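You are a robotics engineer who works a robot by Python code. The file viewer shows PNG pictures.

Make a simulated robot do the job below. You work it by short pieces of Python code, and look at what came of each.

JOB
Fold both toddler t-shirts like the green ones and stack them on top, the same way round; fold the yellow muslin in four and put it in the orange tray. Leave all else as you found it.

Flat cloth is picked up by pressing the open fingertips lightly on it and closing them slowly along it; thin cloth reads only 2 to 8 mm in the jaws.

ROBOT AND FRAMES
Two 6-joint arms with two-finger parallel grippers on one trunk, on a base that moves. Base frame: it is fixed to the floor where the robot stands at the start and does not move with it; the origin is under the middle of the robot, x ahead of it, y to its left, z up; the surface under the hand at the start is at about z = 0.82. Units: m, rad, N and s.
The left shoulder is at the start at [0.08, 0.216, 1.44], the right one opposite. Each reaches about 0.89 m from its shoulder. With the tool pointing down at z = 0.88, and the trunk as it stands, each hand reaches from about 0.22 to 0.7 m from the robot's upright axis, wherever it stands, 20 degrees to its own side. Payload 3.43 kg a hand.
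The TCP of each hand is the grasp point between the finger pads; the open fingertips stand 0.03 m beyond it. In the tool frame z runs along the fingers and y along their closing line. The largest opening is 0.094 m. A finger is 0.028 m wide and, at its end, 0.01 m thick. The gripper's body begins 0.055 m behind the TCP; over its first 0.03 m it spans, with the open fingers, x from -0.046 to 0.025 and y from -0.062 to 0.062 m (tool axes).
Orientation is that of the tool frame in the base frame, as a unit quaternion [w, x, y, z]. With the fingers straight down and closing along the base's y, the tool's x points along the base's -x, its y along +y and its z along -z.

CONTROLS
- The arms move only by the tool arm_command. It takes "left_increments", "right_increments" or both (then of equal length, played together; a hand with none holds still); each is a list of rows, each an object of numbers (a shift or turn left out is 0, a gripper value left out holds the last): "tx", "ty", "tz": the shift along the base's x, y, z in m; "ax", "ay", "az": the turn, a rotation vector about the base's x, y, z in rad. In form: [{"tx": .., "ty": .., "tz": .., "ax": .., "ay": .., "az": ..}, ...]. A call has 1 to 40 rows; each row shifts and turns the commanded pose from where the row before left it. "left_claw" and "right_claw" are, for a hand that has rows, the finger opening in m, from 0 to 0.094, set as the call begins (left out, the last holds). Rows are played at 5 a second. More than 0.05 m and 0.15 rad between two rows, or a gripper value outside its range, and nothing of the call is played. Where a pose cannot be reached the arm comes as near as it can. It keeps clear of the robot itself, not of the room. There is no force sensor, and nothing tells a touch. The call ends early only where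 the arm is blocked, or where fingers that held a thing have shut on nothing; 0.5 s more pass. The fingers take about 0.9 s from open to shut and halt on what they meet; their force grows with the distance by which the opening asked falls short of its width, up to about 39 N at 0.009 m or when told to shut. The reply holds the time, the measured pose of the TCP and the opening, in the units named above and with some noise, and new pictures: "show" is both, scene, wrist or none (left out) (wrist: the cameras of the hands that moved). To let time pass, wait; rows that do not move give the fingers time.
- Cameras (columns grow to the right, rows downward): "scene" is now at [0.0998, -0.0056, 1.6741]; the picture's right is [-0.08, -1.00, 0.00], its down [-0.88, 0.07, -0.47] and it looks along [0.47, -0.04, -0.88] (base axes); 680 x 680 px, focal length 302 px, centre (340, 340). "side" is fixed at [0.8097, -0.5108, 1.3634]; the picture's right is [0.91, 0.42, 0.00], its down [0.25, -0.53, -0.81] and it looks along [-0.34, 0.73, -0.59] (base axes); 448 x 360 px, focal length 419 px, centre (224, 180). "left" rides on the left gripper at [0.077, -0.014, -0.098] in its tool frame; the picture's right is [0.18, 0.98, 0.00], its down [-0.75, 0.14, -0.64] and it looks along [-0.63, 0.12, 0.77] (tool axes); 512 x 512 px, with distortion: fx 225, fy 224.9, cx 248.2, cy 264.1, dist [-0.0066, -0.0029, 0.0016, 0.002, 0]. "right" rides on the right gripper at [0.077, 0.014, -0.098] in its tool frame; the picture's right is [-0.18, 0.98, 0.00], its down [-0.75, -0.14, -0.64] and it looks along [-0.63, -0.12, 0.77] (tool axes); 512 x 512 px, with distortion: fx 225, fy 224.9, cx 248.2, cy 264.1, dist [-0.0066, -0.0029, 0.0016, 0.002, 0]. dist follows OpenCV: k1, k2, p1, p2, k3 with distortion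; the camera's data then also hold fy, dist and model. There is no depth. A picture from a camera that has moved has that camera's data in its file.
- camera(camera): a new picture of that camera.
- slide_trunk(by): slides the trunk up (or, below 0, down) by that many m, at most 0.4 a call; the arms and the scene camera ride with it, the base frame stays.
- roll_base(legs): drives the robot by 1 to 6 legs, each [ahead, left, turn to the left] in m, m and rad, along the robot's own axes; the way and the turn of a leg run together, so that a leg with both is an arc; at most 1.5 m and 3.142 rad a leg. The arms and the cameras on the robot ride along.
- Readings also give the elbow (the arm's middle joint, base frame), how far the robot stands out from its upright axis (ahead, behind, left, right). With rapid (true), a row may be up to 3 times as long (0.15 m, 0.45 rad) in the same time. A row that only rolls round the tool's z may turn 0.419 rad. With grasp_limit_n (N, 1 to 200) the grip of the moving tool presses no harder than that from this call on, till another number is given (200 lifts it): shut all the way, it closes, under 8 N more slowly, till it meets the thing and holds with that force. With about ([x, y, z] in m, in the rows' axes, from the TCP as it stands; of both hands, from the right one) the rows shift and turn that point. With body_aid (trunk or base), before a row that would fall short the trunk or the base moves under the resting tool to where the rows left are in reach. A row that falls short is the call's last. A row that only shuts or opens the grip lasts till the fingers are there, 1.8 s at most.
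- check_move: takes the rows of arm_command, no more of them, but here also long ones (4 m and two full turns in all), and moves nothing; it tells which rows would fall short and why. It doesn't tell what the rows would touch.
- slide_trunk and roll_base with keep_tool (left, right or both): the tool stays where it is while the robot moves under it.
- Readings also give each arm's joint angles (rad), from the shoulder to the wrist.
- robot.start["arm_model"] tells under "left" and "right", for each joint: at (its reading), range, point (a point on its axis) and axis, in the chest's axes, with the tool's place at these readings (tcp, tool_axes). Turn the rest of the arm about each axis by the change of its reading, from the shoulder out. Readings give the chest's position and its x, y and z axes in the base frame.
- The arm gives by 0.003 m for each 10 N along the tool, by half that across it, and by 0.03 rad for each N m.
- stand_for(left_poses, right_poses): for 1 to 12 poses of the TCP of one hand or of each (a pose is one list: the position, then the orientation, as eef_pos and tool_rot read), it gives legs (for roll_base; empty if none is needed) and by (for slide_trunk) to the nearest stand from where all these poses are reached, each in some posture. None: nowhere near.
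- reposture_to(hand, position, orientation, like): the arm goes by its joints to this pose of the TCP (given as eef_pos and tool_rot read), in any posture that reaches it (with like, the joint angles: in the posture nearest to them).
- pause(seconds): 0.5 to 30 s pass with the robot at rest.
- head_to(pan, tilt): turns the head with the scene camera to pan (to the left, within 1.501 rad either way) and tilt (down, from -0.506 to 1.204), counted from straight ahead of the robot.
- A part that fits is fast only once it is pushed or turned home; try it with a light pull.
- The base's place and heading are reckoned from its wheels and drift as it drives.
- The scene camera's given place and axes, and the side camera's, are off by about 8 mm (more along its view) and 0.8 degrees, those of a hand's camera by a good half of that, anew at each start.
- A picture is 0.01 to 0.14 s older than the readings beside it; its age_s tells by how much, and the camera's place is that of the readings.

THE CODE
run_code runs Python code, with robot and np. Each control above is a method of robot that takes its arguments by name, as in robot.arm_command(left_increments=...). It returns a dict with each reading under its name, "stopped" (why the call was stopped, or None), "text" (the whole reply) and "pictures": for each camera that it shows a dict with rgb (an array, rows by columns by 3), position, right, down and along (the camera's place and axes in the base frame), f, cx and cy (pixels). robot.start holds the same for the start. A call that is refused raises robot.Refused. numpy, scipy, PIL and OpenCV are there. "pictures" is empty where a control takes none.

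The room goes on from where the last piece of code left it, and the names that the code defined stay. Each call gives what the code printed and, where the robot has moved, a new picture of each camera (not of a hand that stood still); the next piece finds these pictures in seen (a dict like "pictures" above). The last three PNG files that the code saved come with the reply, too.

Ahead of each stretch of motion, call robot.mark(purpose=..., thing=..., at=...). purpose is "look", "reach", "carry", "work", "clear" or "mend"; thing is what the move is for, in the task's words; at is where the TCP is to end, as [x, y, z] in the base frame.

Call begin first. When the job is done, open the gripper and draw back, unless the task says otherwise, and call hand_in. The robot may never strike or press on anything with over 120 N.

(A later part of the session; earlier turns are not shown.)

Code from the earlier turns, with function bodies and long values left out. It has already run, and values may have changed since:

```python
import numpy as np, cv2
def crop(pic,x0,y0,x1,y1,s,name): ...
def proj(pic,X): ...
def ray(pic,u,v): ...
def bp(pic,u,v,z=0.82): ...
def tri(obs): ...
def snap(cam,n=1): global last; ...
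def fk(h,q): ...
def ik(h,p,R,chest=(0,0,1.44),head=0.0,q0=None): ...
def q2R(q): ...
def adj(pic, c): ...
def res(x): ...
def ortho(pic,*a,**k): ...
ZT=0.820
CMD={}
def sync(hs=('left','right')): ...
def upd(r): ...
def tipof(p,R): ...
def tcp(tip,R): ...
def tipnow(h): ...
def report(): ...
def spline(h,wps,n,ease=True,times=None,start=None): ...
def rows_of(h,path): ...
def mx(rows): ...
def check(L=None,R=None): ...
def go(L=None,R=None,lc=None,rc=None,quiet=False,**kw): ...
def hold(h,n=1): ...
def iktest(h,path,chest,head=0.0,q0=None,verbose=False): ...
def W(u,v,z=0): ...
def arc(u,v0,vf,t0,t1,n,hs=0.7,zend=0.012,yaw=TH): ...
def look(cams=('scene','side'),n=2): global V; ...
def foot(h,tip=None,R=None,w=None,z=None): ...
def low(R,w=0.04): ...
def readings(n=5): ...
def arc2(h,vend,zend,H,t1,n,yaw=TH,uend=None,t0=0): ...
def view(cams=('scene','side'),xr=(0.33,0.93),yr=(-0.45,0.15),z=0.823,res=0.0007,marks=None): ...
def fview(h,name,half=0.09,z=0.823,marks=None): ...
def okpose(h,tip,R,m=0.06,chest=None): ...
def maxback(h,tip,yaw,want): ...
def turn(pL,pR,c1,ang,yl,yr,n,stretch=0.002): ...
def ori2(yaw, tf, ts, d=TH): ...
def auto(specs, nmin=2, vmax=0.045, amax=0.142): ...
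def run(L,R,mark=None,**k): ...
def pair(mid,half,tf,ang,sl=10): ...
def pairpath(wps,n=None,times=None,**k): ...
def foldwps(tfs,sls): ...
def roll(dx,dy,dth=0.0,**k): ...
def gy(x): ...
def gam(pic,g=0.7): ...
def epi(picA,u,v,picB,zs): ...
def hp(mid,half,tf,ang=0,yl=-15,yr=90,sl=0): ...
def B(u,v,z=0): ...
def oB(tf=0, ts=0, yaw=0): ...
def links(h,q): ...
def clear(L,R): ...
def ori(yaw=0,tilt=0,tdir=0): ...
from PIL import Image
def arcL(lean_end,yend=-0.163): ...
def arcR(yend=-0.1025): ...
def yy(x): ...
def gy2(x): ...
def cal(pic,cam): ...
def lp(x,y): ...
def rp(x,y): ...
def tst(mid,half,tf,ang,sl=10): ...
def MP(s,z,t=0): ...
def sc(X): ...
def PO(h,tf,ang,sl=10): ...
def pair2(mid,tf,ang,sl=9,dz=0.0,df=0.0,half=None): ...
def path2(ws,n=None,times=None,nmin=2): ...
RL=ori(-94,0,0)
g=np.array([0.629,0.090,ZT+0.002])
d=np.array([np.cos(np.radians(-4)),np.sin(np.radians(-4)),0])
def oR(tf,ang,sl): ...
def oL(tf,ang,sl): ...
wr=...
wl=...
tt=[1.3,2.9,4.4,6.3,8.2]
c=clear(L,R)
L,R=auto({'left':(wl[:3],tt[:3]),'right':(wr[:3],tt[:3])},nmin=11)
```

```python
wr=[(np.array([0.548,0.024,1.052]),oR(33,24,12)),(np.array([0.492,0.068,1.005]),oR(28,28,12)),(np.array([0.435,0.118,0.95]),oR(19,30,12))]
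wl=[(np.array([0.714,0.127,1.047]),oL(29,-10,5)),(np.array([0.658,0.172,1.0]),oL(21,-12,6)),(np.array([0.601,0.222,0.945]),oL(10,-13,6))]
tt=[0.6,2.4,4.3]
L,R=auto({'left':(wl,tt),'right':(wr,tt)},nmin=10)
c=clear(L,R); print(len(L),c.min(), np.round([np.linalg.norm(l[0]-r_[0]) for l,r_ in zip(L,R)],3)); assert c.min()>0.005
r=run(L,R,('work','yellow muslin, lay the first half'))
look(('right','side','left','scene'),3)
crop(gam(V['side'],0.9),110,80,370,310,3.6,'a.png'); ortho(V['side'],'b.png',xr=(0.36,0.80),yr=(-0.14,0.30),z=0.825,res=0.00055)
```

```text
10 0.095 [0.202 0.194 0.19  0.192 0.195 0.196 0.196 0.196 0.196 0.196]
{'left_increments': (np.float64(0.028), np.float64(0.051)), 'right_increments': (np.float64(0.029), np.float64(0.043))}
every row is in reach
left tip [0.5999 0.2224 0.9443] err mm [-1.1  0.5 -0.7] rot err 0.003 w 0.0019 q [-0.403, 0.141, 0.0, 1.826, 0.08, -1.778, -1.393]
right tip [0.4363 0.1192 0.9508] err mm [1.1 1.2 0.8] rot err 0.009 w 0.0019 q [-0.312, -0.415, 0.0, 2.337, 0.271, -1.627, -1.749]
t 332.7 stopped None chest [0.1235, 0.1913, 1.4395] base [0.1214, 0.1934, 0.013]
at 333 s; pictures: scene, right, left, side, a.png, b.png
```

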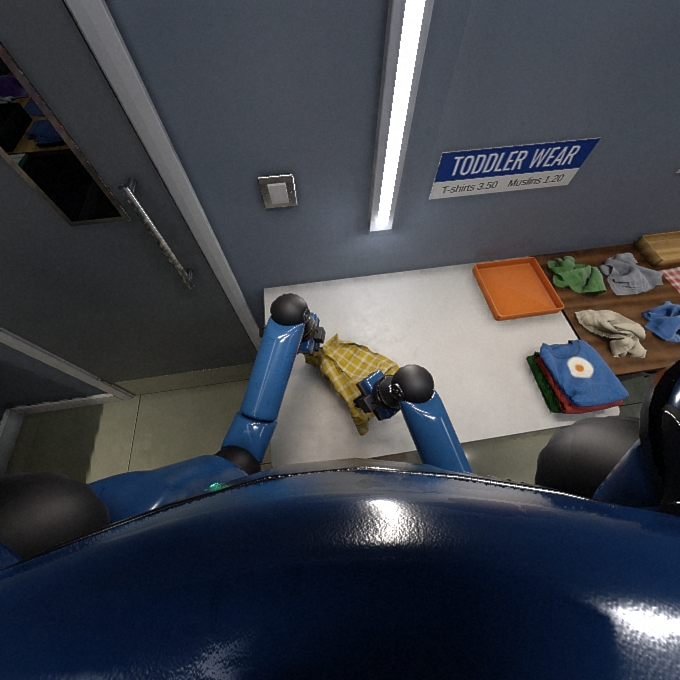

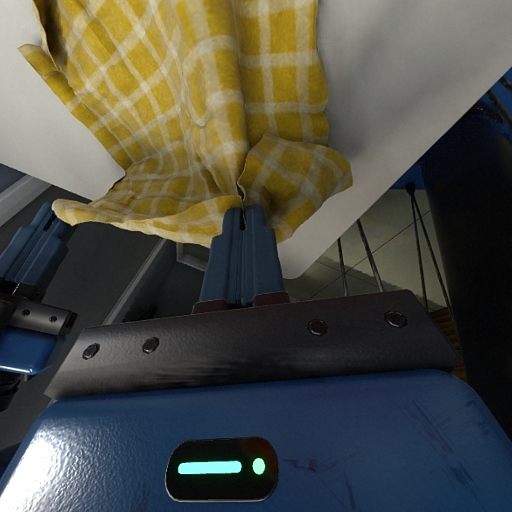

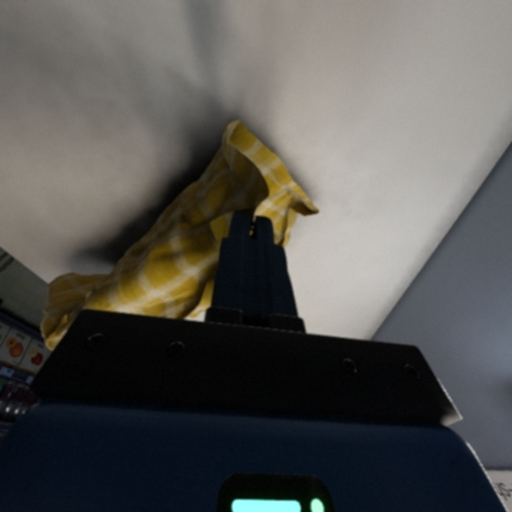

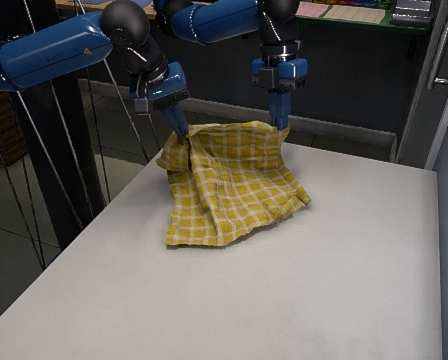

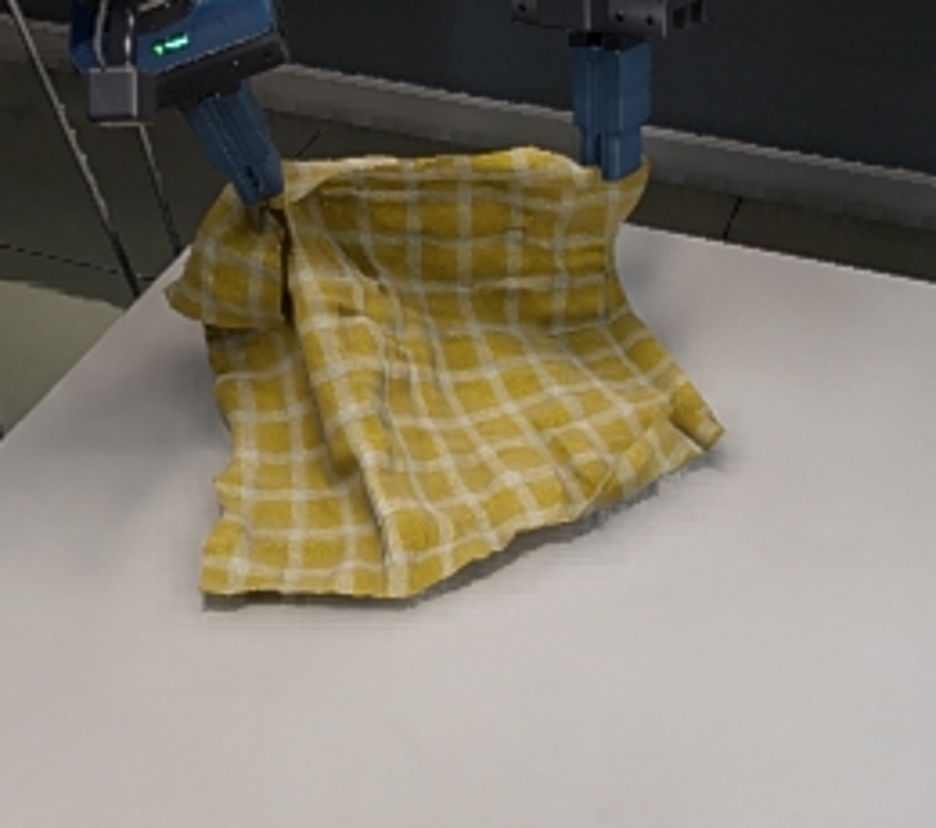

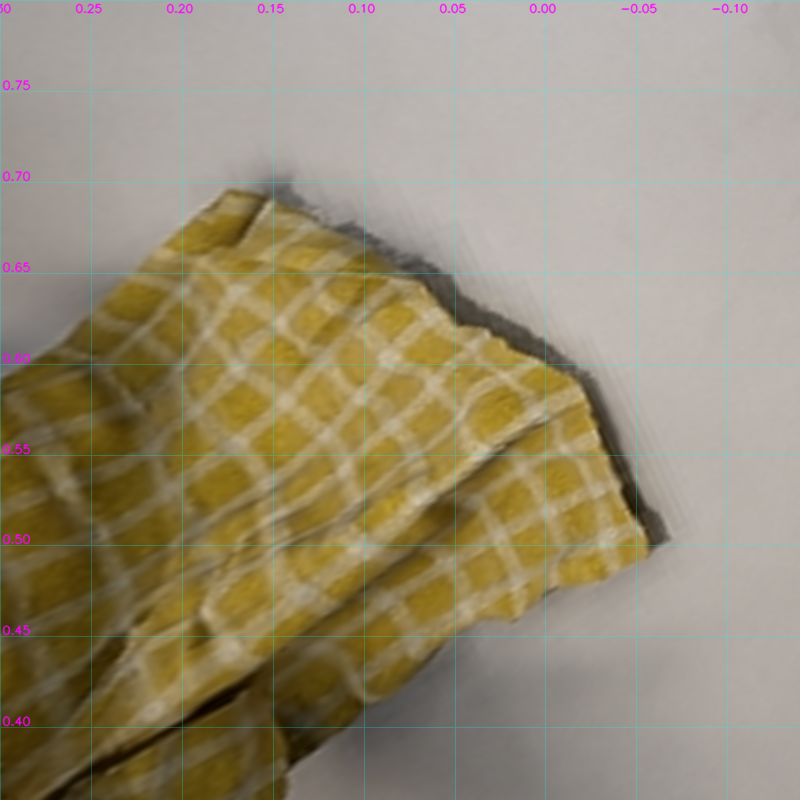

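```python
e=np.array([np.cos(np.radians(48.5)),np.sin(np.radians(48.5)),0]); nn=np.array([-e[1],e[0],0]); C0=np.array([0.497,-0.058,0])
def EP(a,b,z): return C0+a*e+b*nn+[0,0,z]
for h in ('left','right'):
    X=tipnow(h)-C0; print(h,round(X@e,3),round(X@nn,3))
wr=[(EP(0.085,0.105,0.945),oR(12,35,15)),(EP(0.077,0.052,0.912),oR(6,40,20)),(EP(0.072,0.018,0.866),oR(2,44,24)),(EP(0.071,0.008,0.839),oR(0,45,25))]
wl=[(EP(0.274,0.083,0.92),oL(6,-9,4)),(EP(0.27,0.056,0.888),oL(2,-5,1)),(EP(0.266,0.039,0.857),oL(-2,-2,-2)),(EP(0.265,0.034,0.841),oL(-4,0,-3))]
tt=[1.6,3,4.2,5]
L,R=auto({'left':(wl,tt),'right':(wr,tt)},nmin=11)
c=clear(L,R); print(len(L),c.min(), np.round([np.linalg.norm(l[0]-r_[0]) for l,r_ in zip(L,R)],3)); assert c.min()>0.005
r=run(L,R,('work','yellow muslin, first fold'))
look(('right','side','left','scene'),3)
crop(gam(V['side'],0.9),110,110,370,310,3.6,'a.png'); ortho(V['scene'],'b.png',xr=(0.33,0.77),yr=(-0.14,0.30),z=0.828,res=0.00055)
```

```text
left 0.279 0.108
right 0.091 0.163
11 0.082 [0.194 0.193 0.192 0.192 0.193 0.194 0.195 0.195 0.195 0.196 0.196]
{'left_increments': (np.float64(0.019), np.float64(0.046)), 'right_increments': (np.float64(0.029), np.float64(0.069))}
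every row is in reach
left tip [0.6478 0.1633 0.8408] err mm [ 0.8  0.5 -0.2] rot err 0.008 w 0.0019 q [-0.511, 0.539, 0.0, 0.92, -0.005, -1.548, -1.068]
right tip [0.5388 0.0011 0.8389] err mm [ 0.7  0.5 -0.1] rot err 0.008 w 0.0019 q [0.124, 0.14, 0.0, 1.442, 0.288, -1.915, -2.423]
t 335.4 stopped None chest [0.1239, 0.1908, 1.4395] base [0.1214, 0.1935, 0.013]
at 335 s; pictures: scene, right, left, side, a.png, b.png
```

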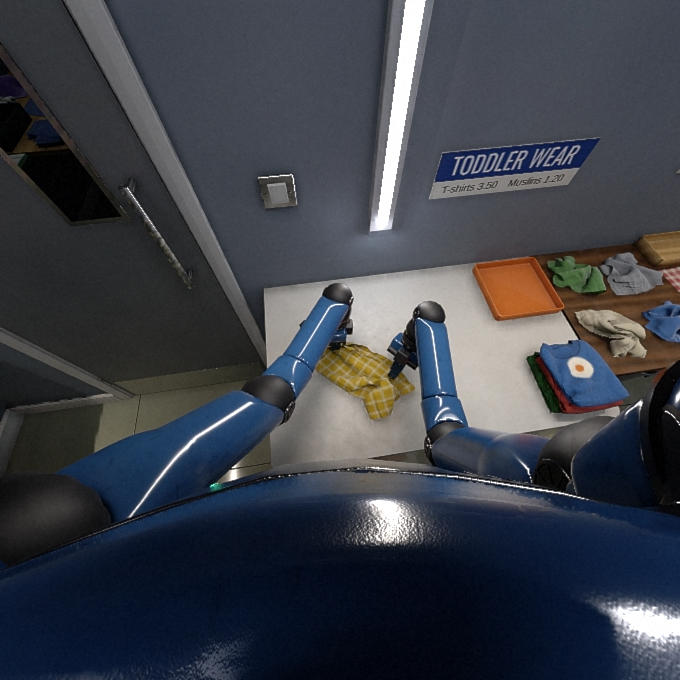

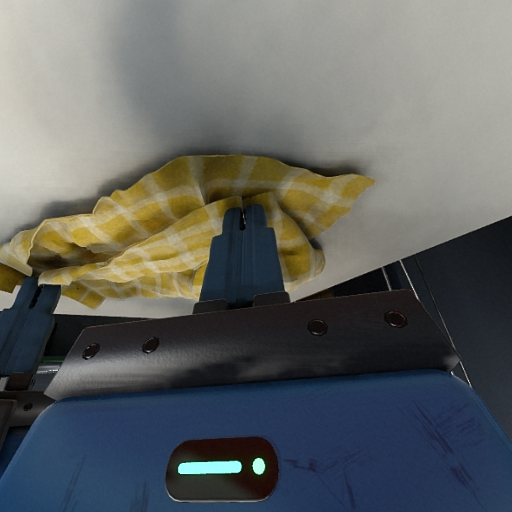

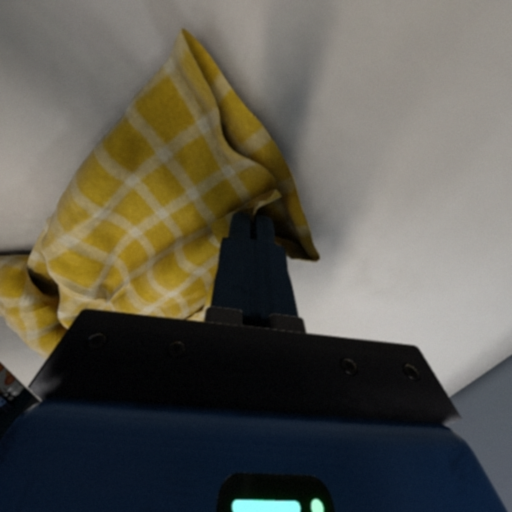

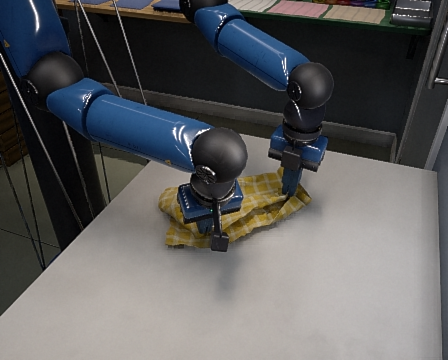

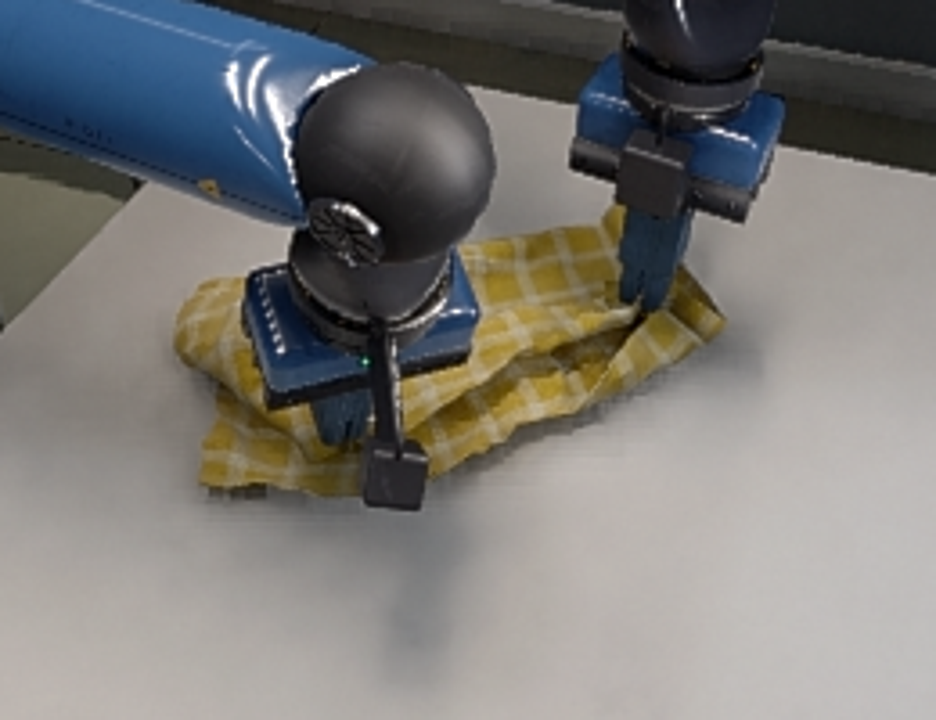

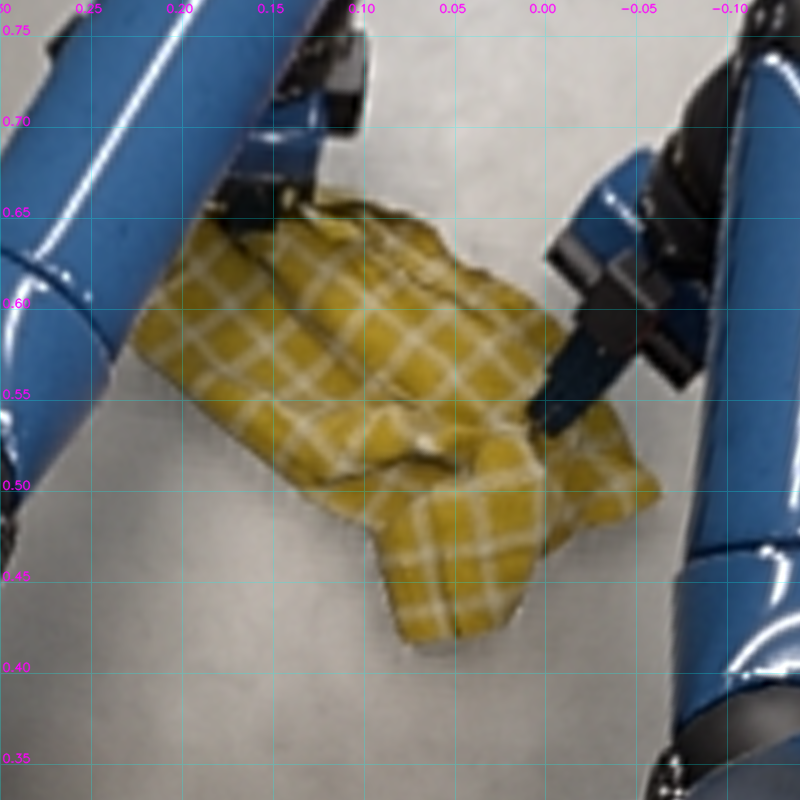

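```python
p0=tipnow('right')
wr=[(p0+[0.002,-0.002,0.003],oR(0,45,25)),(p0+[0.008,-0.012,0.02],oR(0,40,21)),(np.array([0.50,-0.04,0.885]),oR(0,25,10))]
L,R=auto({'right':(wr,[2,3.2,6])},nmin=8)
r=run(None,R,('mend','yellow muslin, bunched corner','right'),rc=0.028)
look(('right','side','left','scene'),4)
crop(gam(V['side'],0.9),130,150,330,280,4.7,'a.png'); crop(gam(V['right'],0.7),60,100,420,345,2.6,'b.png'); ortho(V['scene'],'c.png',xr=(0.33,0.77),yr=(-0.14,0.30),z=0.828,res=0.00055)
```

```text
{'right_increments': (np.float64(0.019), np.float64(0.103))}
every row is in reach
left tip [0.6475 0.1635 0.8409] err mm [ 0.5  0.6 -0.1] rot err 0.004 w 0.0019 q [-0.513, 0.539, 0.0, 0.92, -0.007, -1.545, -1.066]
right tip [ 0.4996 -0.0393  0.8853] err mm [-0.3  0.7  0.3] rot err 0.007 w 0.0277 q [0.176, -0.101, 0.0, 1.918, 0.152, -1.916, -2.135]
t 337.9 stopped None chest [0.123, 0.1911, 1.4395] base [0.1214, 0.1934, 0.013]
at 338 s; pictures: scene, right, side, a.png, b.png, c.png
```

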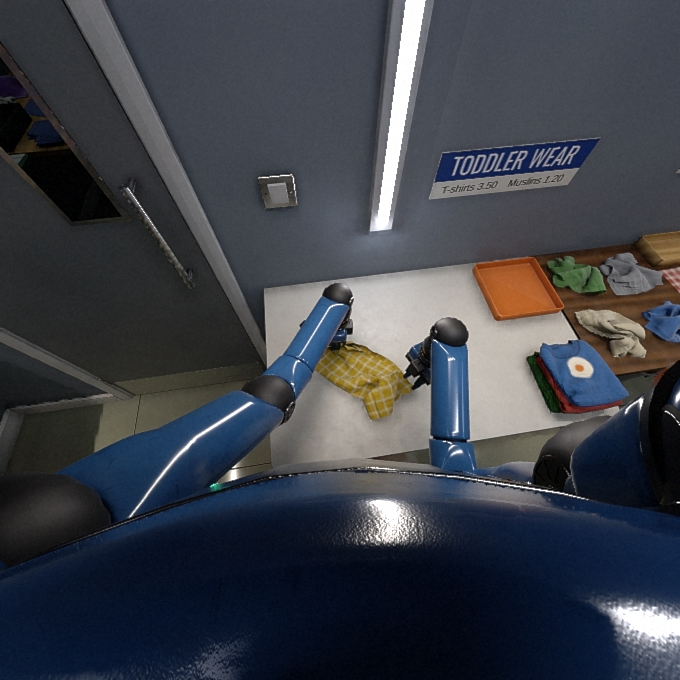

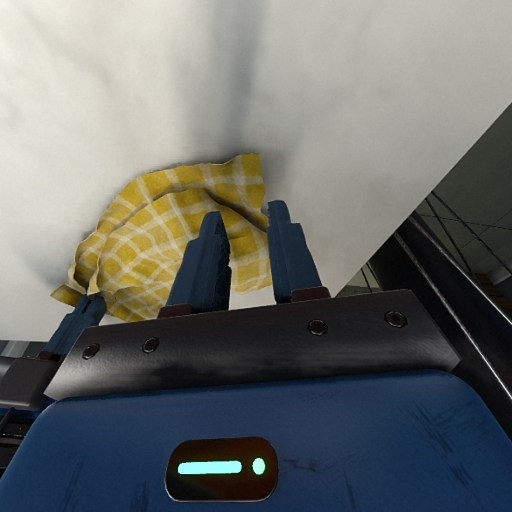

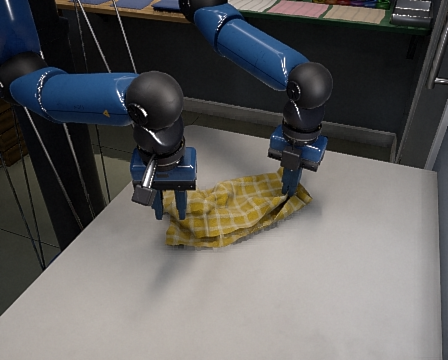

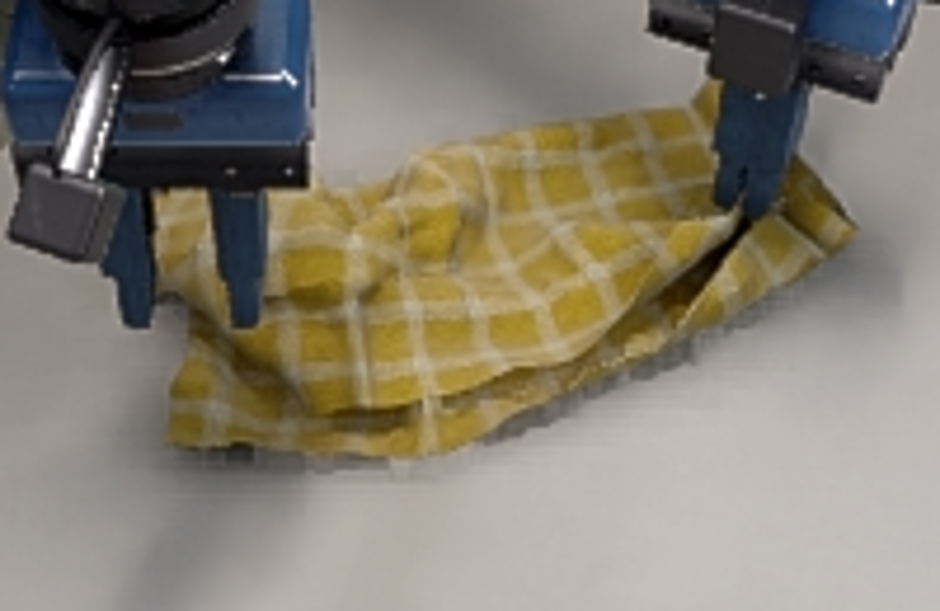

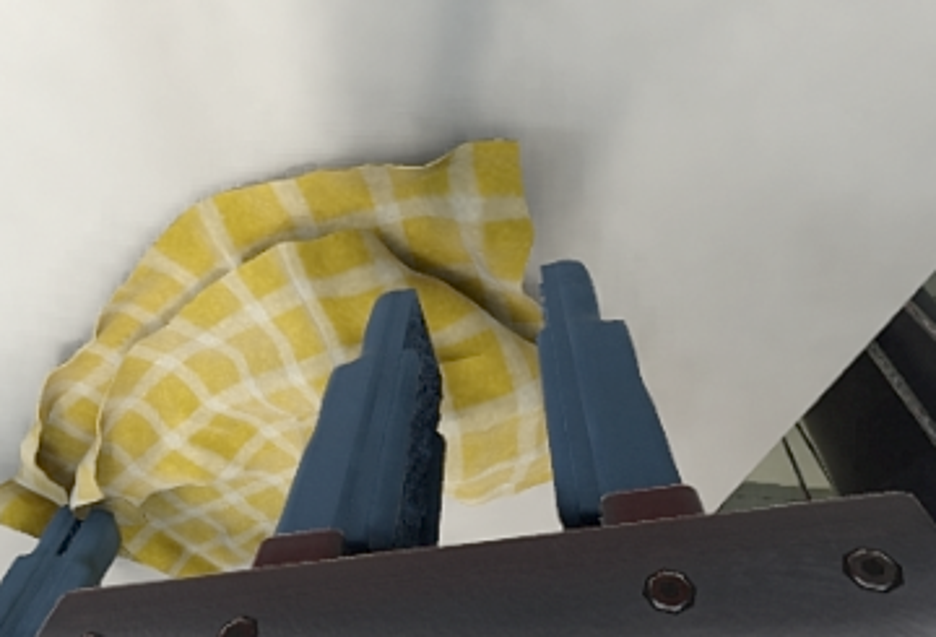

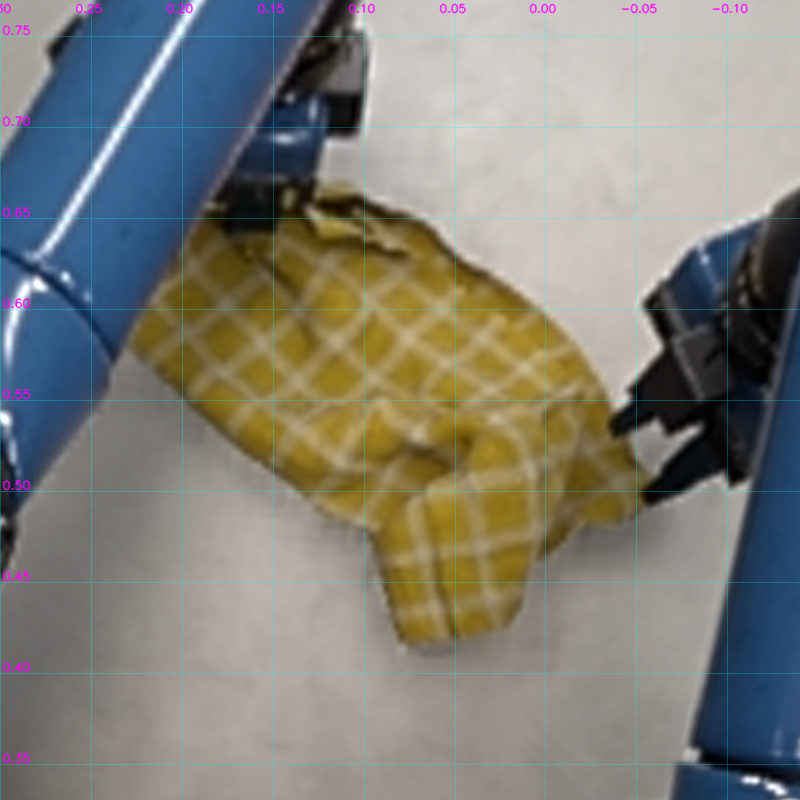

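```python
p0=tipnow('left')
wl=[(p0+[0.001,0,0.003],CMD['left'][1]),(p0+[0.012,0.0,0.03],oL(0,-10,0)),(np.array([0.675,0.165,0.885]),oL(0,-38,4))]
wr=[(np.array([0.50,-0.04,0.882]),oR(0,0,8)),(np.array([0.499,-0.038,0.876]),oR(0,-22,6)),(np.array([0.497,-0.035,0.865]),oR(0,-68,2))]
L,R=auto({'left':(wl,[2,3.6,6.5]),'right':(wr,[1.9,3.5,6.5])},nmin=10)
c=clear(L,R); print(len(L),c.min()); assert c.min()>0.005
r=run(L,R,('mend','yellow muslin, lower corners'),lc=0.03)
look(('right','side','left','scene'),4)
ortho(gam(V['left'],0.65),'a.png',xr=(0.62,0.76),yr=(0.09,0.23),z=0.828,res=0.00018,grid=0.02,marks=foot('left'))
ortho(gam(V['right'],0.8),'b.png',xr=(0.44,0.58),yr=(-0.10,0.04),z=0.825,res=0.00018,grid=0.02,marks=foot('right'))
crop(gam(V['side'],0.85),255,165,330,235,12,'c.png')
```

```text
16 0.135
{'left_increments': (np.float64(0.012), np.float64(0.085)), 'right_increments': (np.float64(0.003), np.float64(0.134))}
every row is in reach
left tip [0.6761 0.1653 0.8847] err mm [ 1.1  0.5 -0.3] rot err 0.005 w 0.03 q [-0.449, 0.538, 0.0, 1.061, 0.072, -1.613, -1.792]
right tip [ 0.4972 -0.0345  0.8657] err mm [0.2 0.6 0.7] rot err 0.004 w 0.0277 q [0.056, -0.197, 0.0, 1.958, 0.012, -1.728, -0.433]
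t 341.6 stopped None chest [0.1235, 0.1911, 1.4395] base [0.1214, 0.1934, 0.013]
at 342 s; pictures: scene, right, left, side, a.png, b.png, c.png
```

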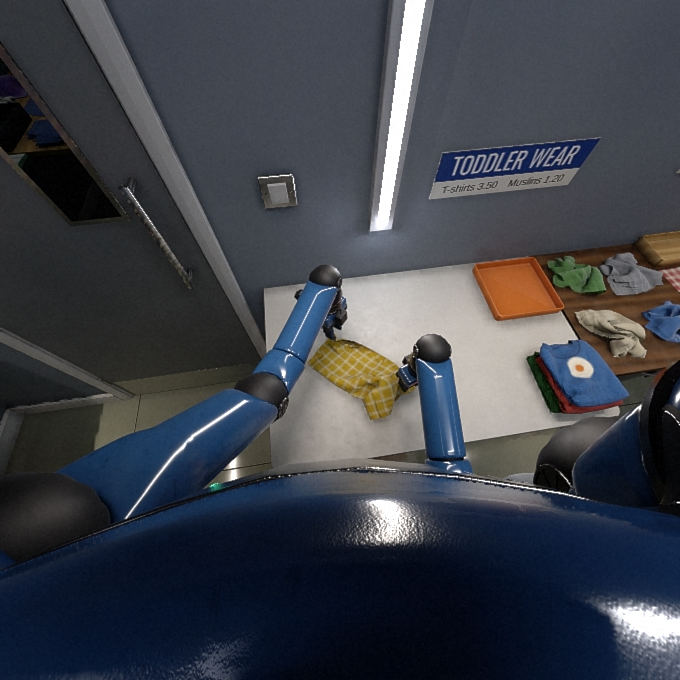

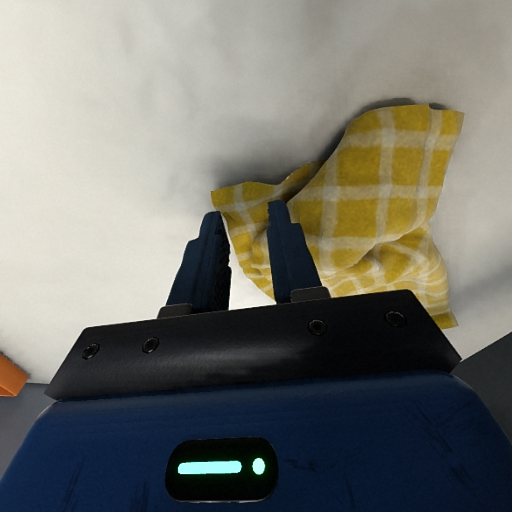

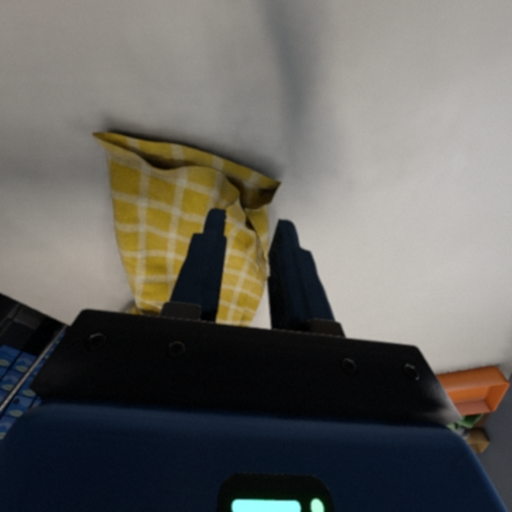

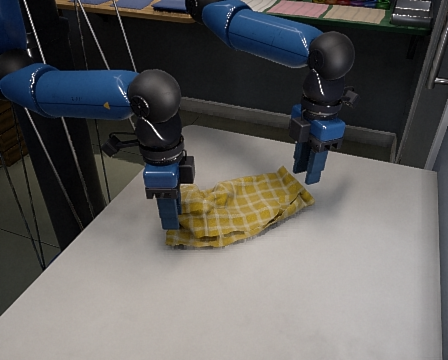

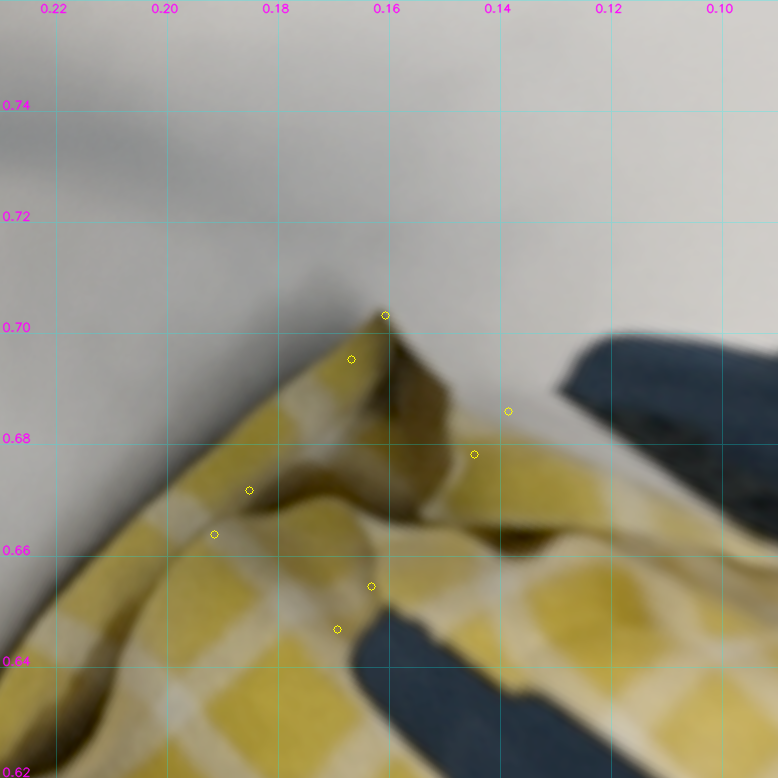

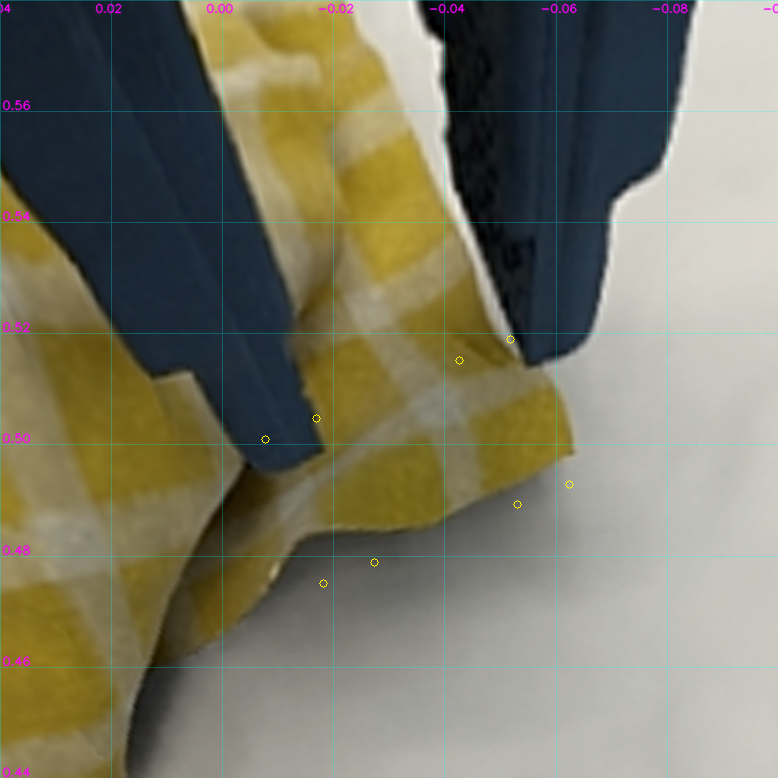

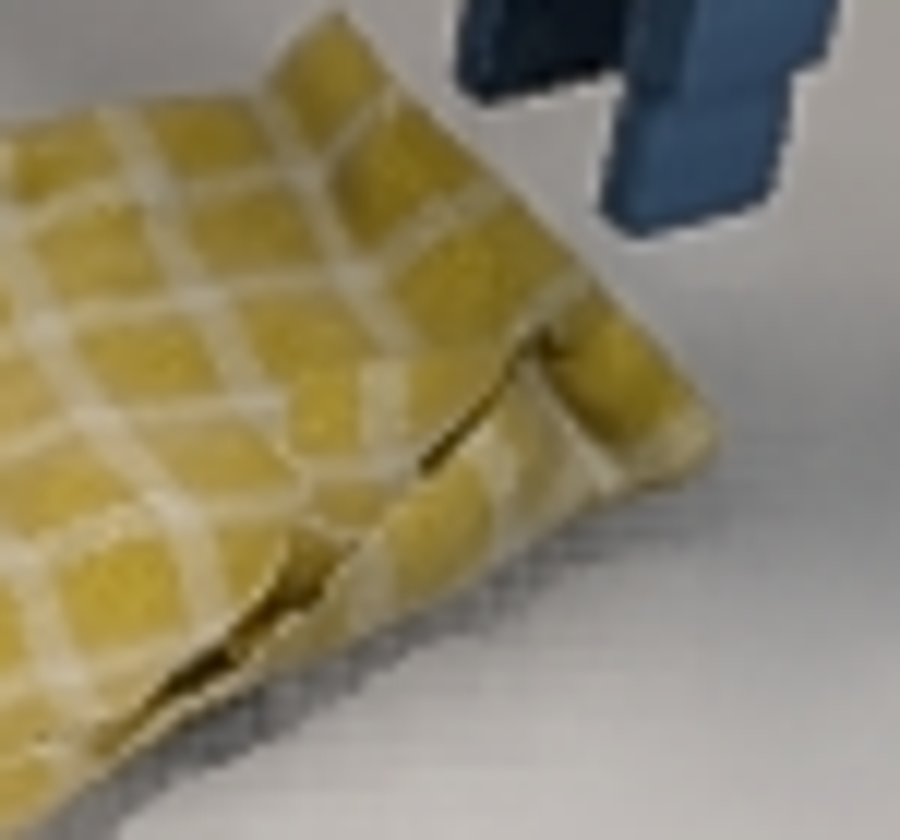

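```python
look(('scene','side','left','right'),2)
ortho(V['scene'],'a.png',xr=(0.36,0.80),yr=(-0.12,0.32),z=0.823,res=0.0006,grid=0.05,marks=foot('left')+foot('right'))
ortho(V['side'],'b.png',xr=(0.36,0.80),yr=(-0.12,0.32),z=0.823,res=0.0006,grid=0.05,marks=foot('left')+foot('right'))
Image.fromarray(np.hstack([V['left']['rgb'],V['right']['rgb']])).resize((1536,768),Image.BICUBIC).save('c.png')
report()
```

```text
left tip [0.6761 0.1653 0.8847] err mm [ 1.1  0.5 -0.3] rot err 0.005 w 0.03 q [-0.449, 0.538, 0.0, 1.061, 0.072, -1.613, -1.792]
right tip [ 0.4972 -0.0345  0.8657] err mm [0.2 0.6 0.7] rot err 0.004 w 0.0277 q [0.056, -0.197, 0.0, 1.958, 0.012, -1.728, -0.433]
t 341.6 stopped None chest [0.1235, 0.1911, 1.4395] base [0.1214, 0.1934, 0.013]
at 342 s; pictures: a.png, b.png, c.png
```

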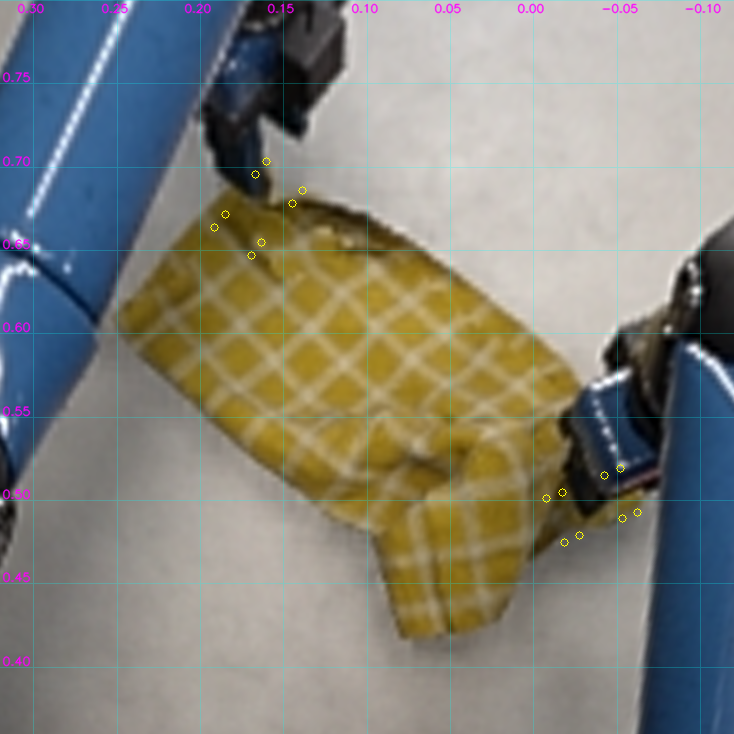

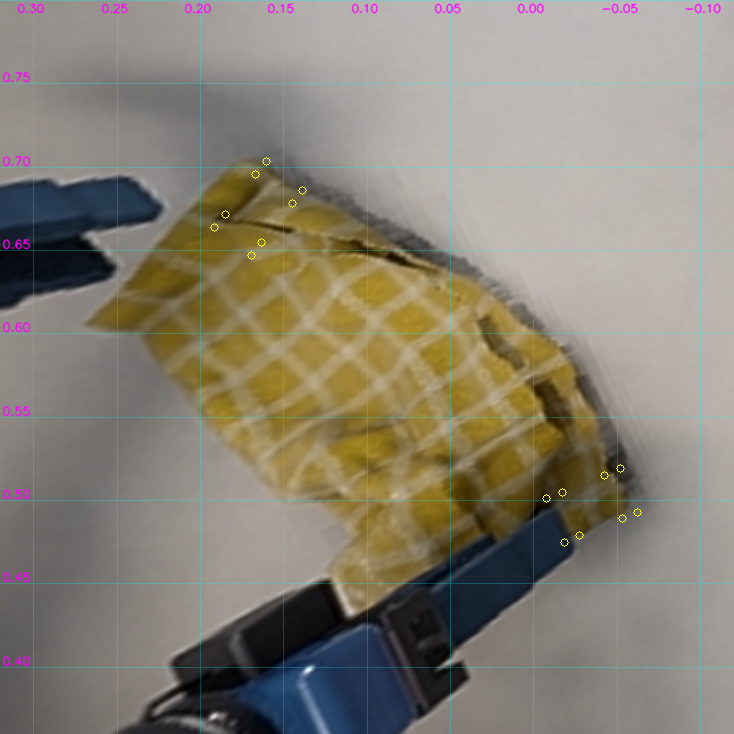

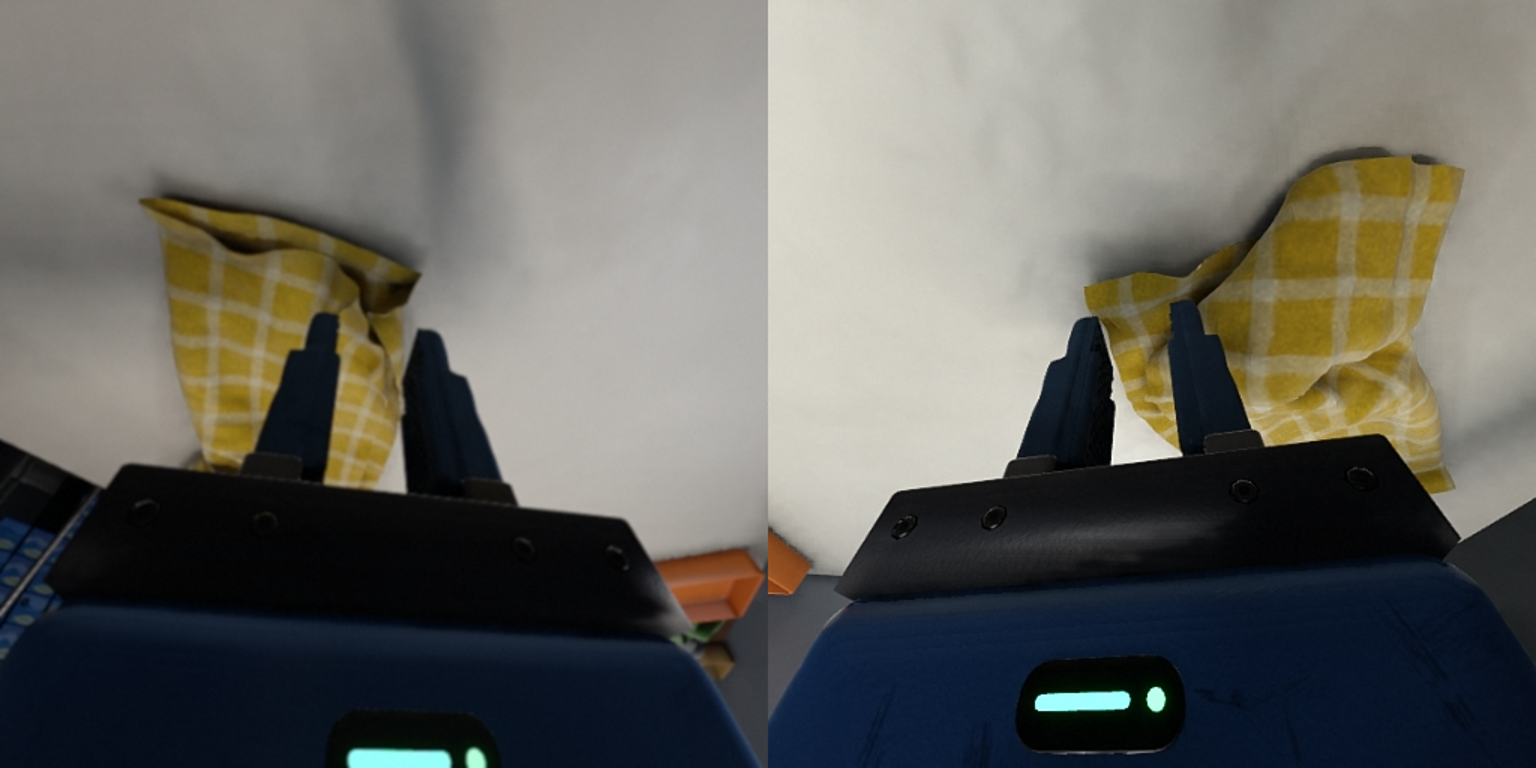

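```python
pl=cal(snap('left',4),'left'); V['left']=pl
ps=cal(snap('side',4),'side'); V['side']=ps
pr=cal(snap('right',4),'right'); V['right']=pr
def gcrop(pic,x0,y0,x1,y1,s,name,g=0.7):
    a=(pic['rgb'][y0:y1,x0:x1]/255.0)**g
    Image.fromarray((a*255).astype(np.uint8)).resize((int((x1-x0)*s),int((y1-y0)*s)),Image.BICUBIC).save(name)
gcrop(pl,170,130,310,270,7,'a.png')
u=proj(ps,np.array([0.68,0.16,0.825])); print(u)
u=np.array(u).ravel().astype(int)
gcrop(ps,u[0]-60,u[1]-30,u[0]+30,u[1]+60,10,'b.png')
gcrop(pr,190,130,370,310,5.5,'c.png')
```

```text
(array([301.48815201, 201.63589975]), np.float64(0.8397285011791779))
Traceback (most recent call last):
  File "code164", line 9, in <module>
    u=np.array(u).ravel().astype(int)
      ~~~~~~~~^^^
ValueError: setting an array element with a sequence. The requested array has an inhomogeneous shape after 1 dimensions. The detected shape was (2,) + inhomogeneous part.
at 342 s; pictures: a.png
```

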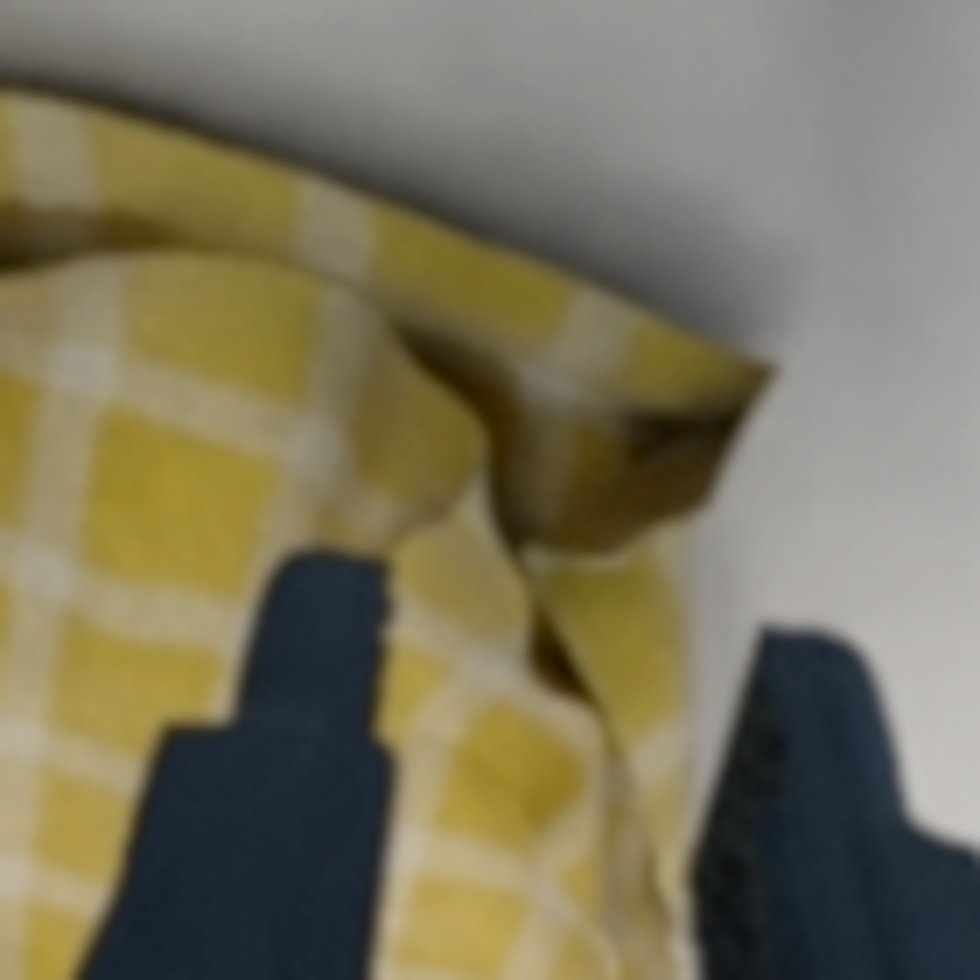

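```python
gcrop(ps,250,170,340,260,10,'b.png',0.9)
gcrop(pr,190,90,480,340,3.5,'c.png',0.9)
ortho(pl,'a.png',xr=(0.58,0.76),yr=(0.08,0.26),z=0.826,res=0.00025,grid=0.02,marks=foot('left'))
```

```text
at 342 s; pictures: b.png, c.png, a.png
```

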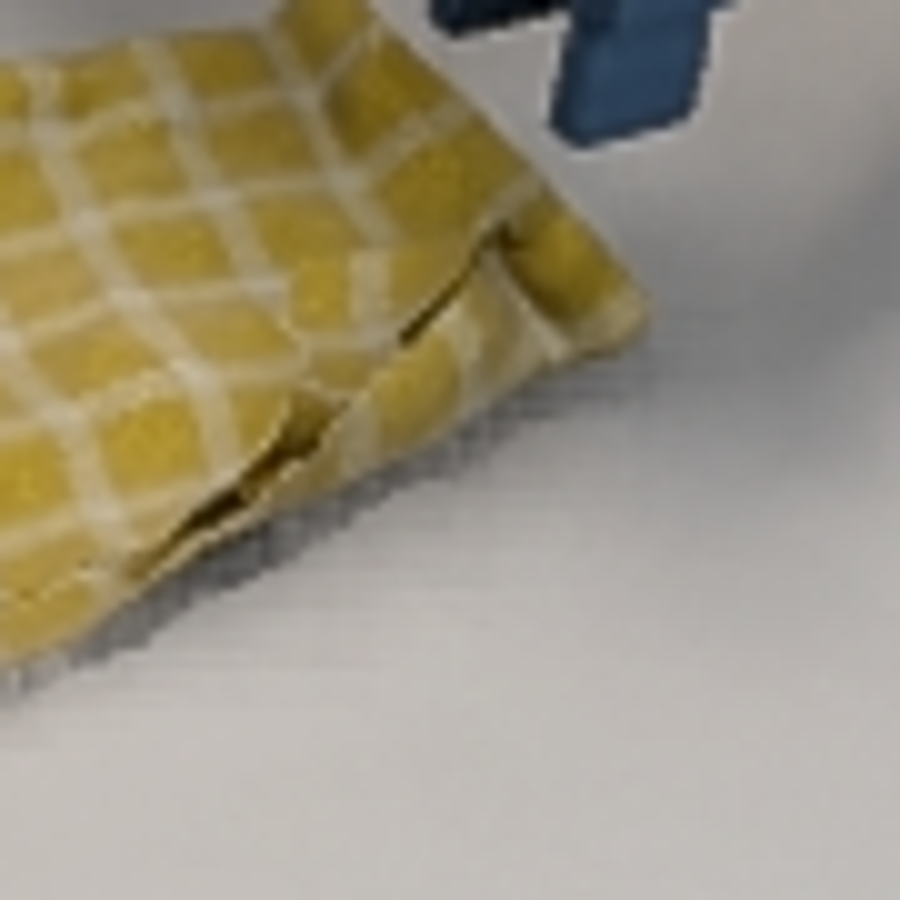

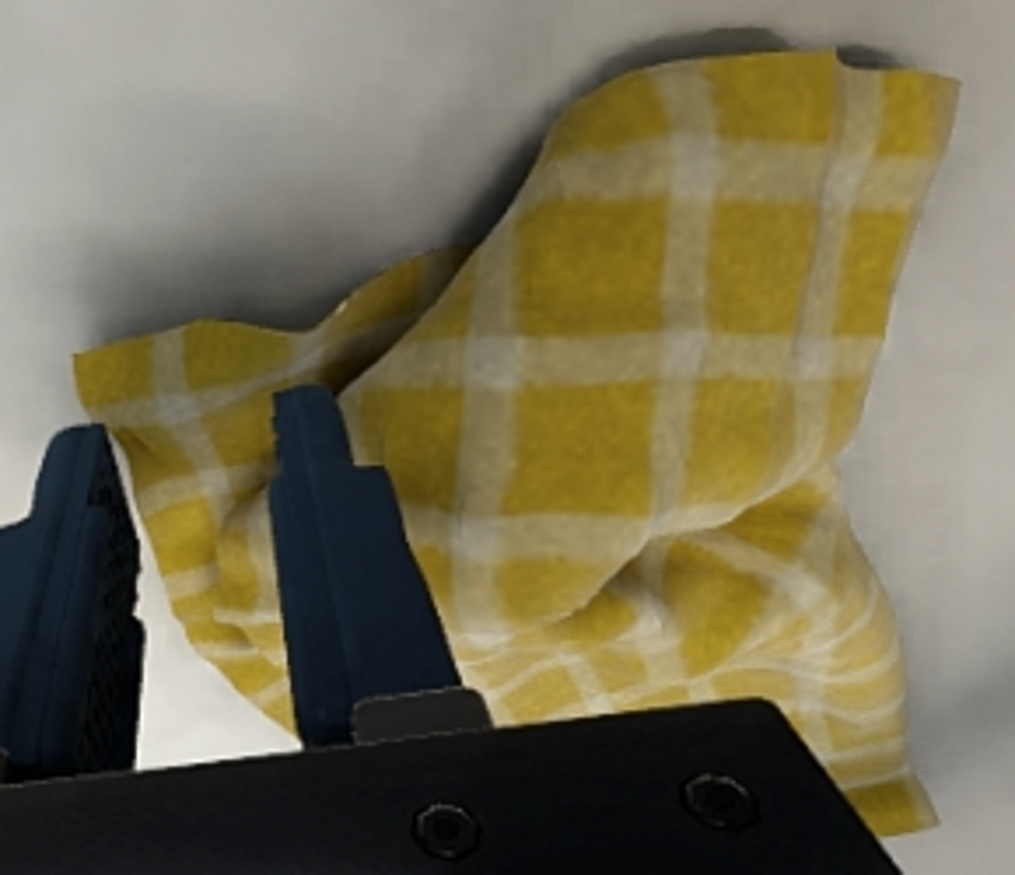

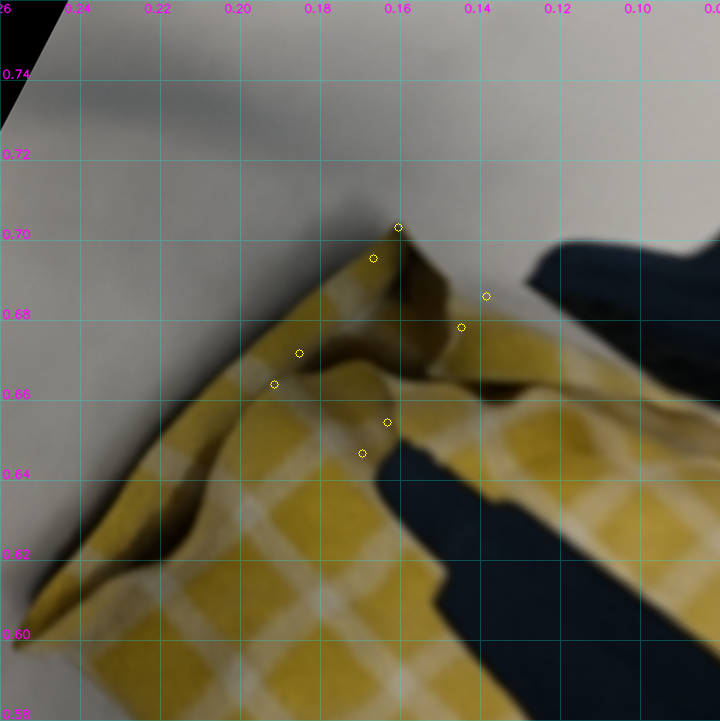

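```python
def foot2(c,ang,w):
    d=np.array([np.cos(np.radians(ang)),np.sin(np.radians(ang))]); n=np.array([-d[1],d[0]]); c=np.array(c[:2])
    return [tuple(c+s*(w/2+t)*d+k*0.014*n) for s in(-1,1) for t in(0,0.01) for k in(-1,1)]
ortho(pl,'a.png',xr=(0.62,0.76),yr=(0.09,0.23),z=0.826,res=0.0002,grid=0.02,marks=foot2((0.695,0.157),-30,0.026))
ortho(pr,'b.png',xr=(0.44,0.60),yr=(-0.10,0.06),z=0.823,res=0.00022,grid=0.02,marks=foot2((0.503,-0.036),-68,0.028))
ortho(ps,'c.png',xr=(0.62,0.76),yr=(0.09,0.23),z=0.826,res=0.0002,grid=0.02,marks=foot2((0.695,0.157),-30,0.026))
for a,b in [((170+775/7,130+368/7),(250+64.5,170+31.5)),((170+520/7,130+545/7),(250+49,170+25)),((170+700/7,130+510/7),(250+57,170+36))]:
    print(tri([(pl,*a),(ps,*b)]))
```

```text
(array([0.70458419, 0.16335105, 0.83150984]), [0.00024772325227675313, 0.00024772325227655857])
(array([0.67176161, 0.1608291 , 0.83943394]), [0.001303278464692893, 0.001303278464692807])
(array([0.69161694, 0.14906065, 0.82735653]), [0.0025868305357145418, 0.002586830535714443])
at 342 s; pictures: a.png, b.png, c.png
```

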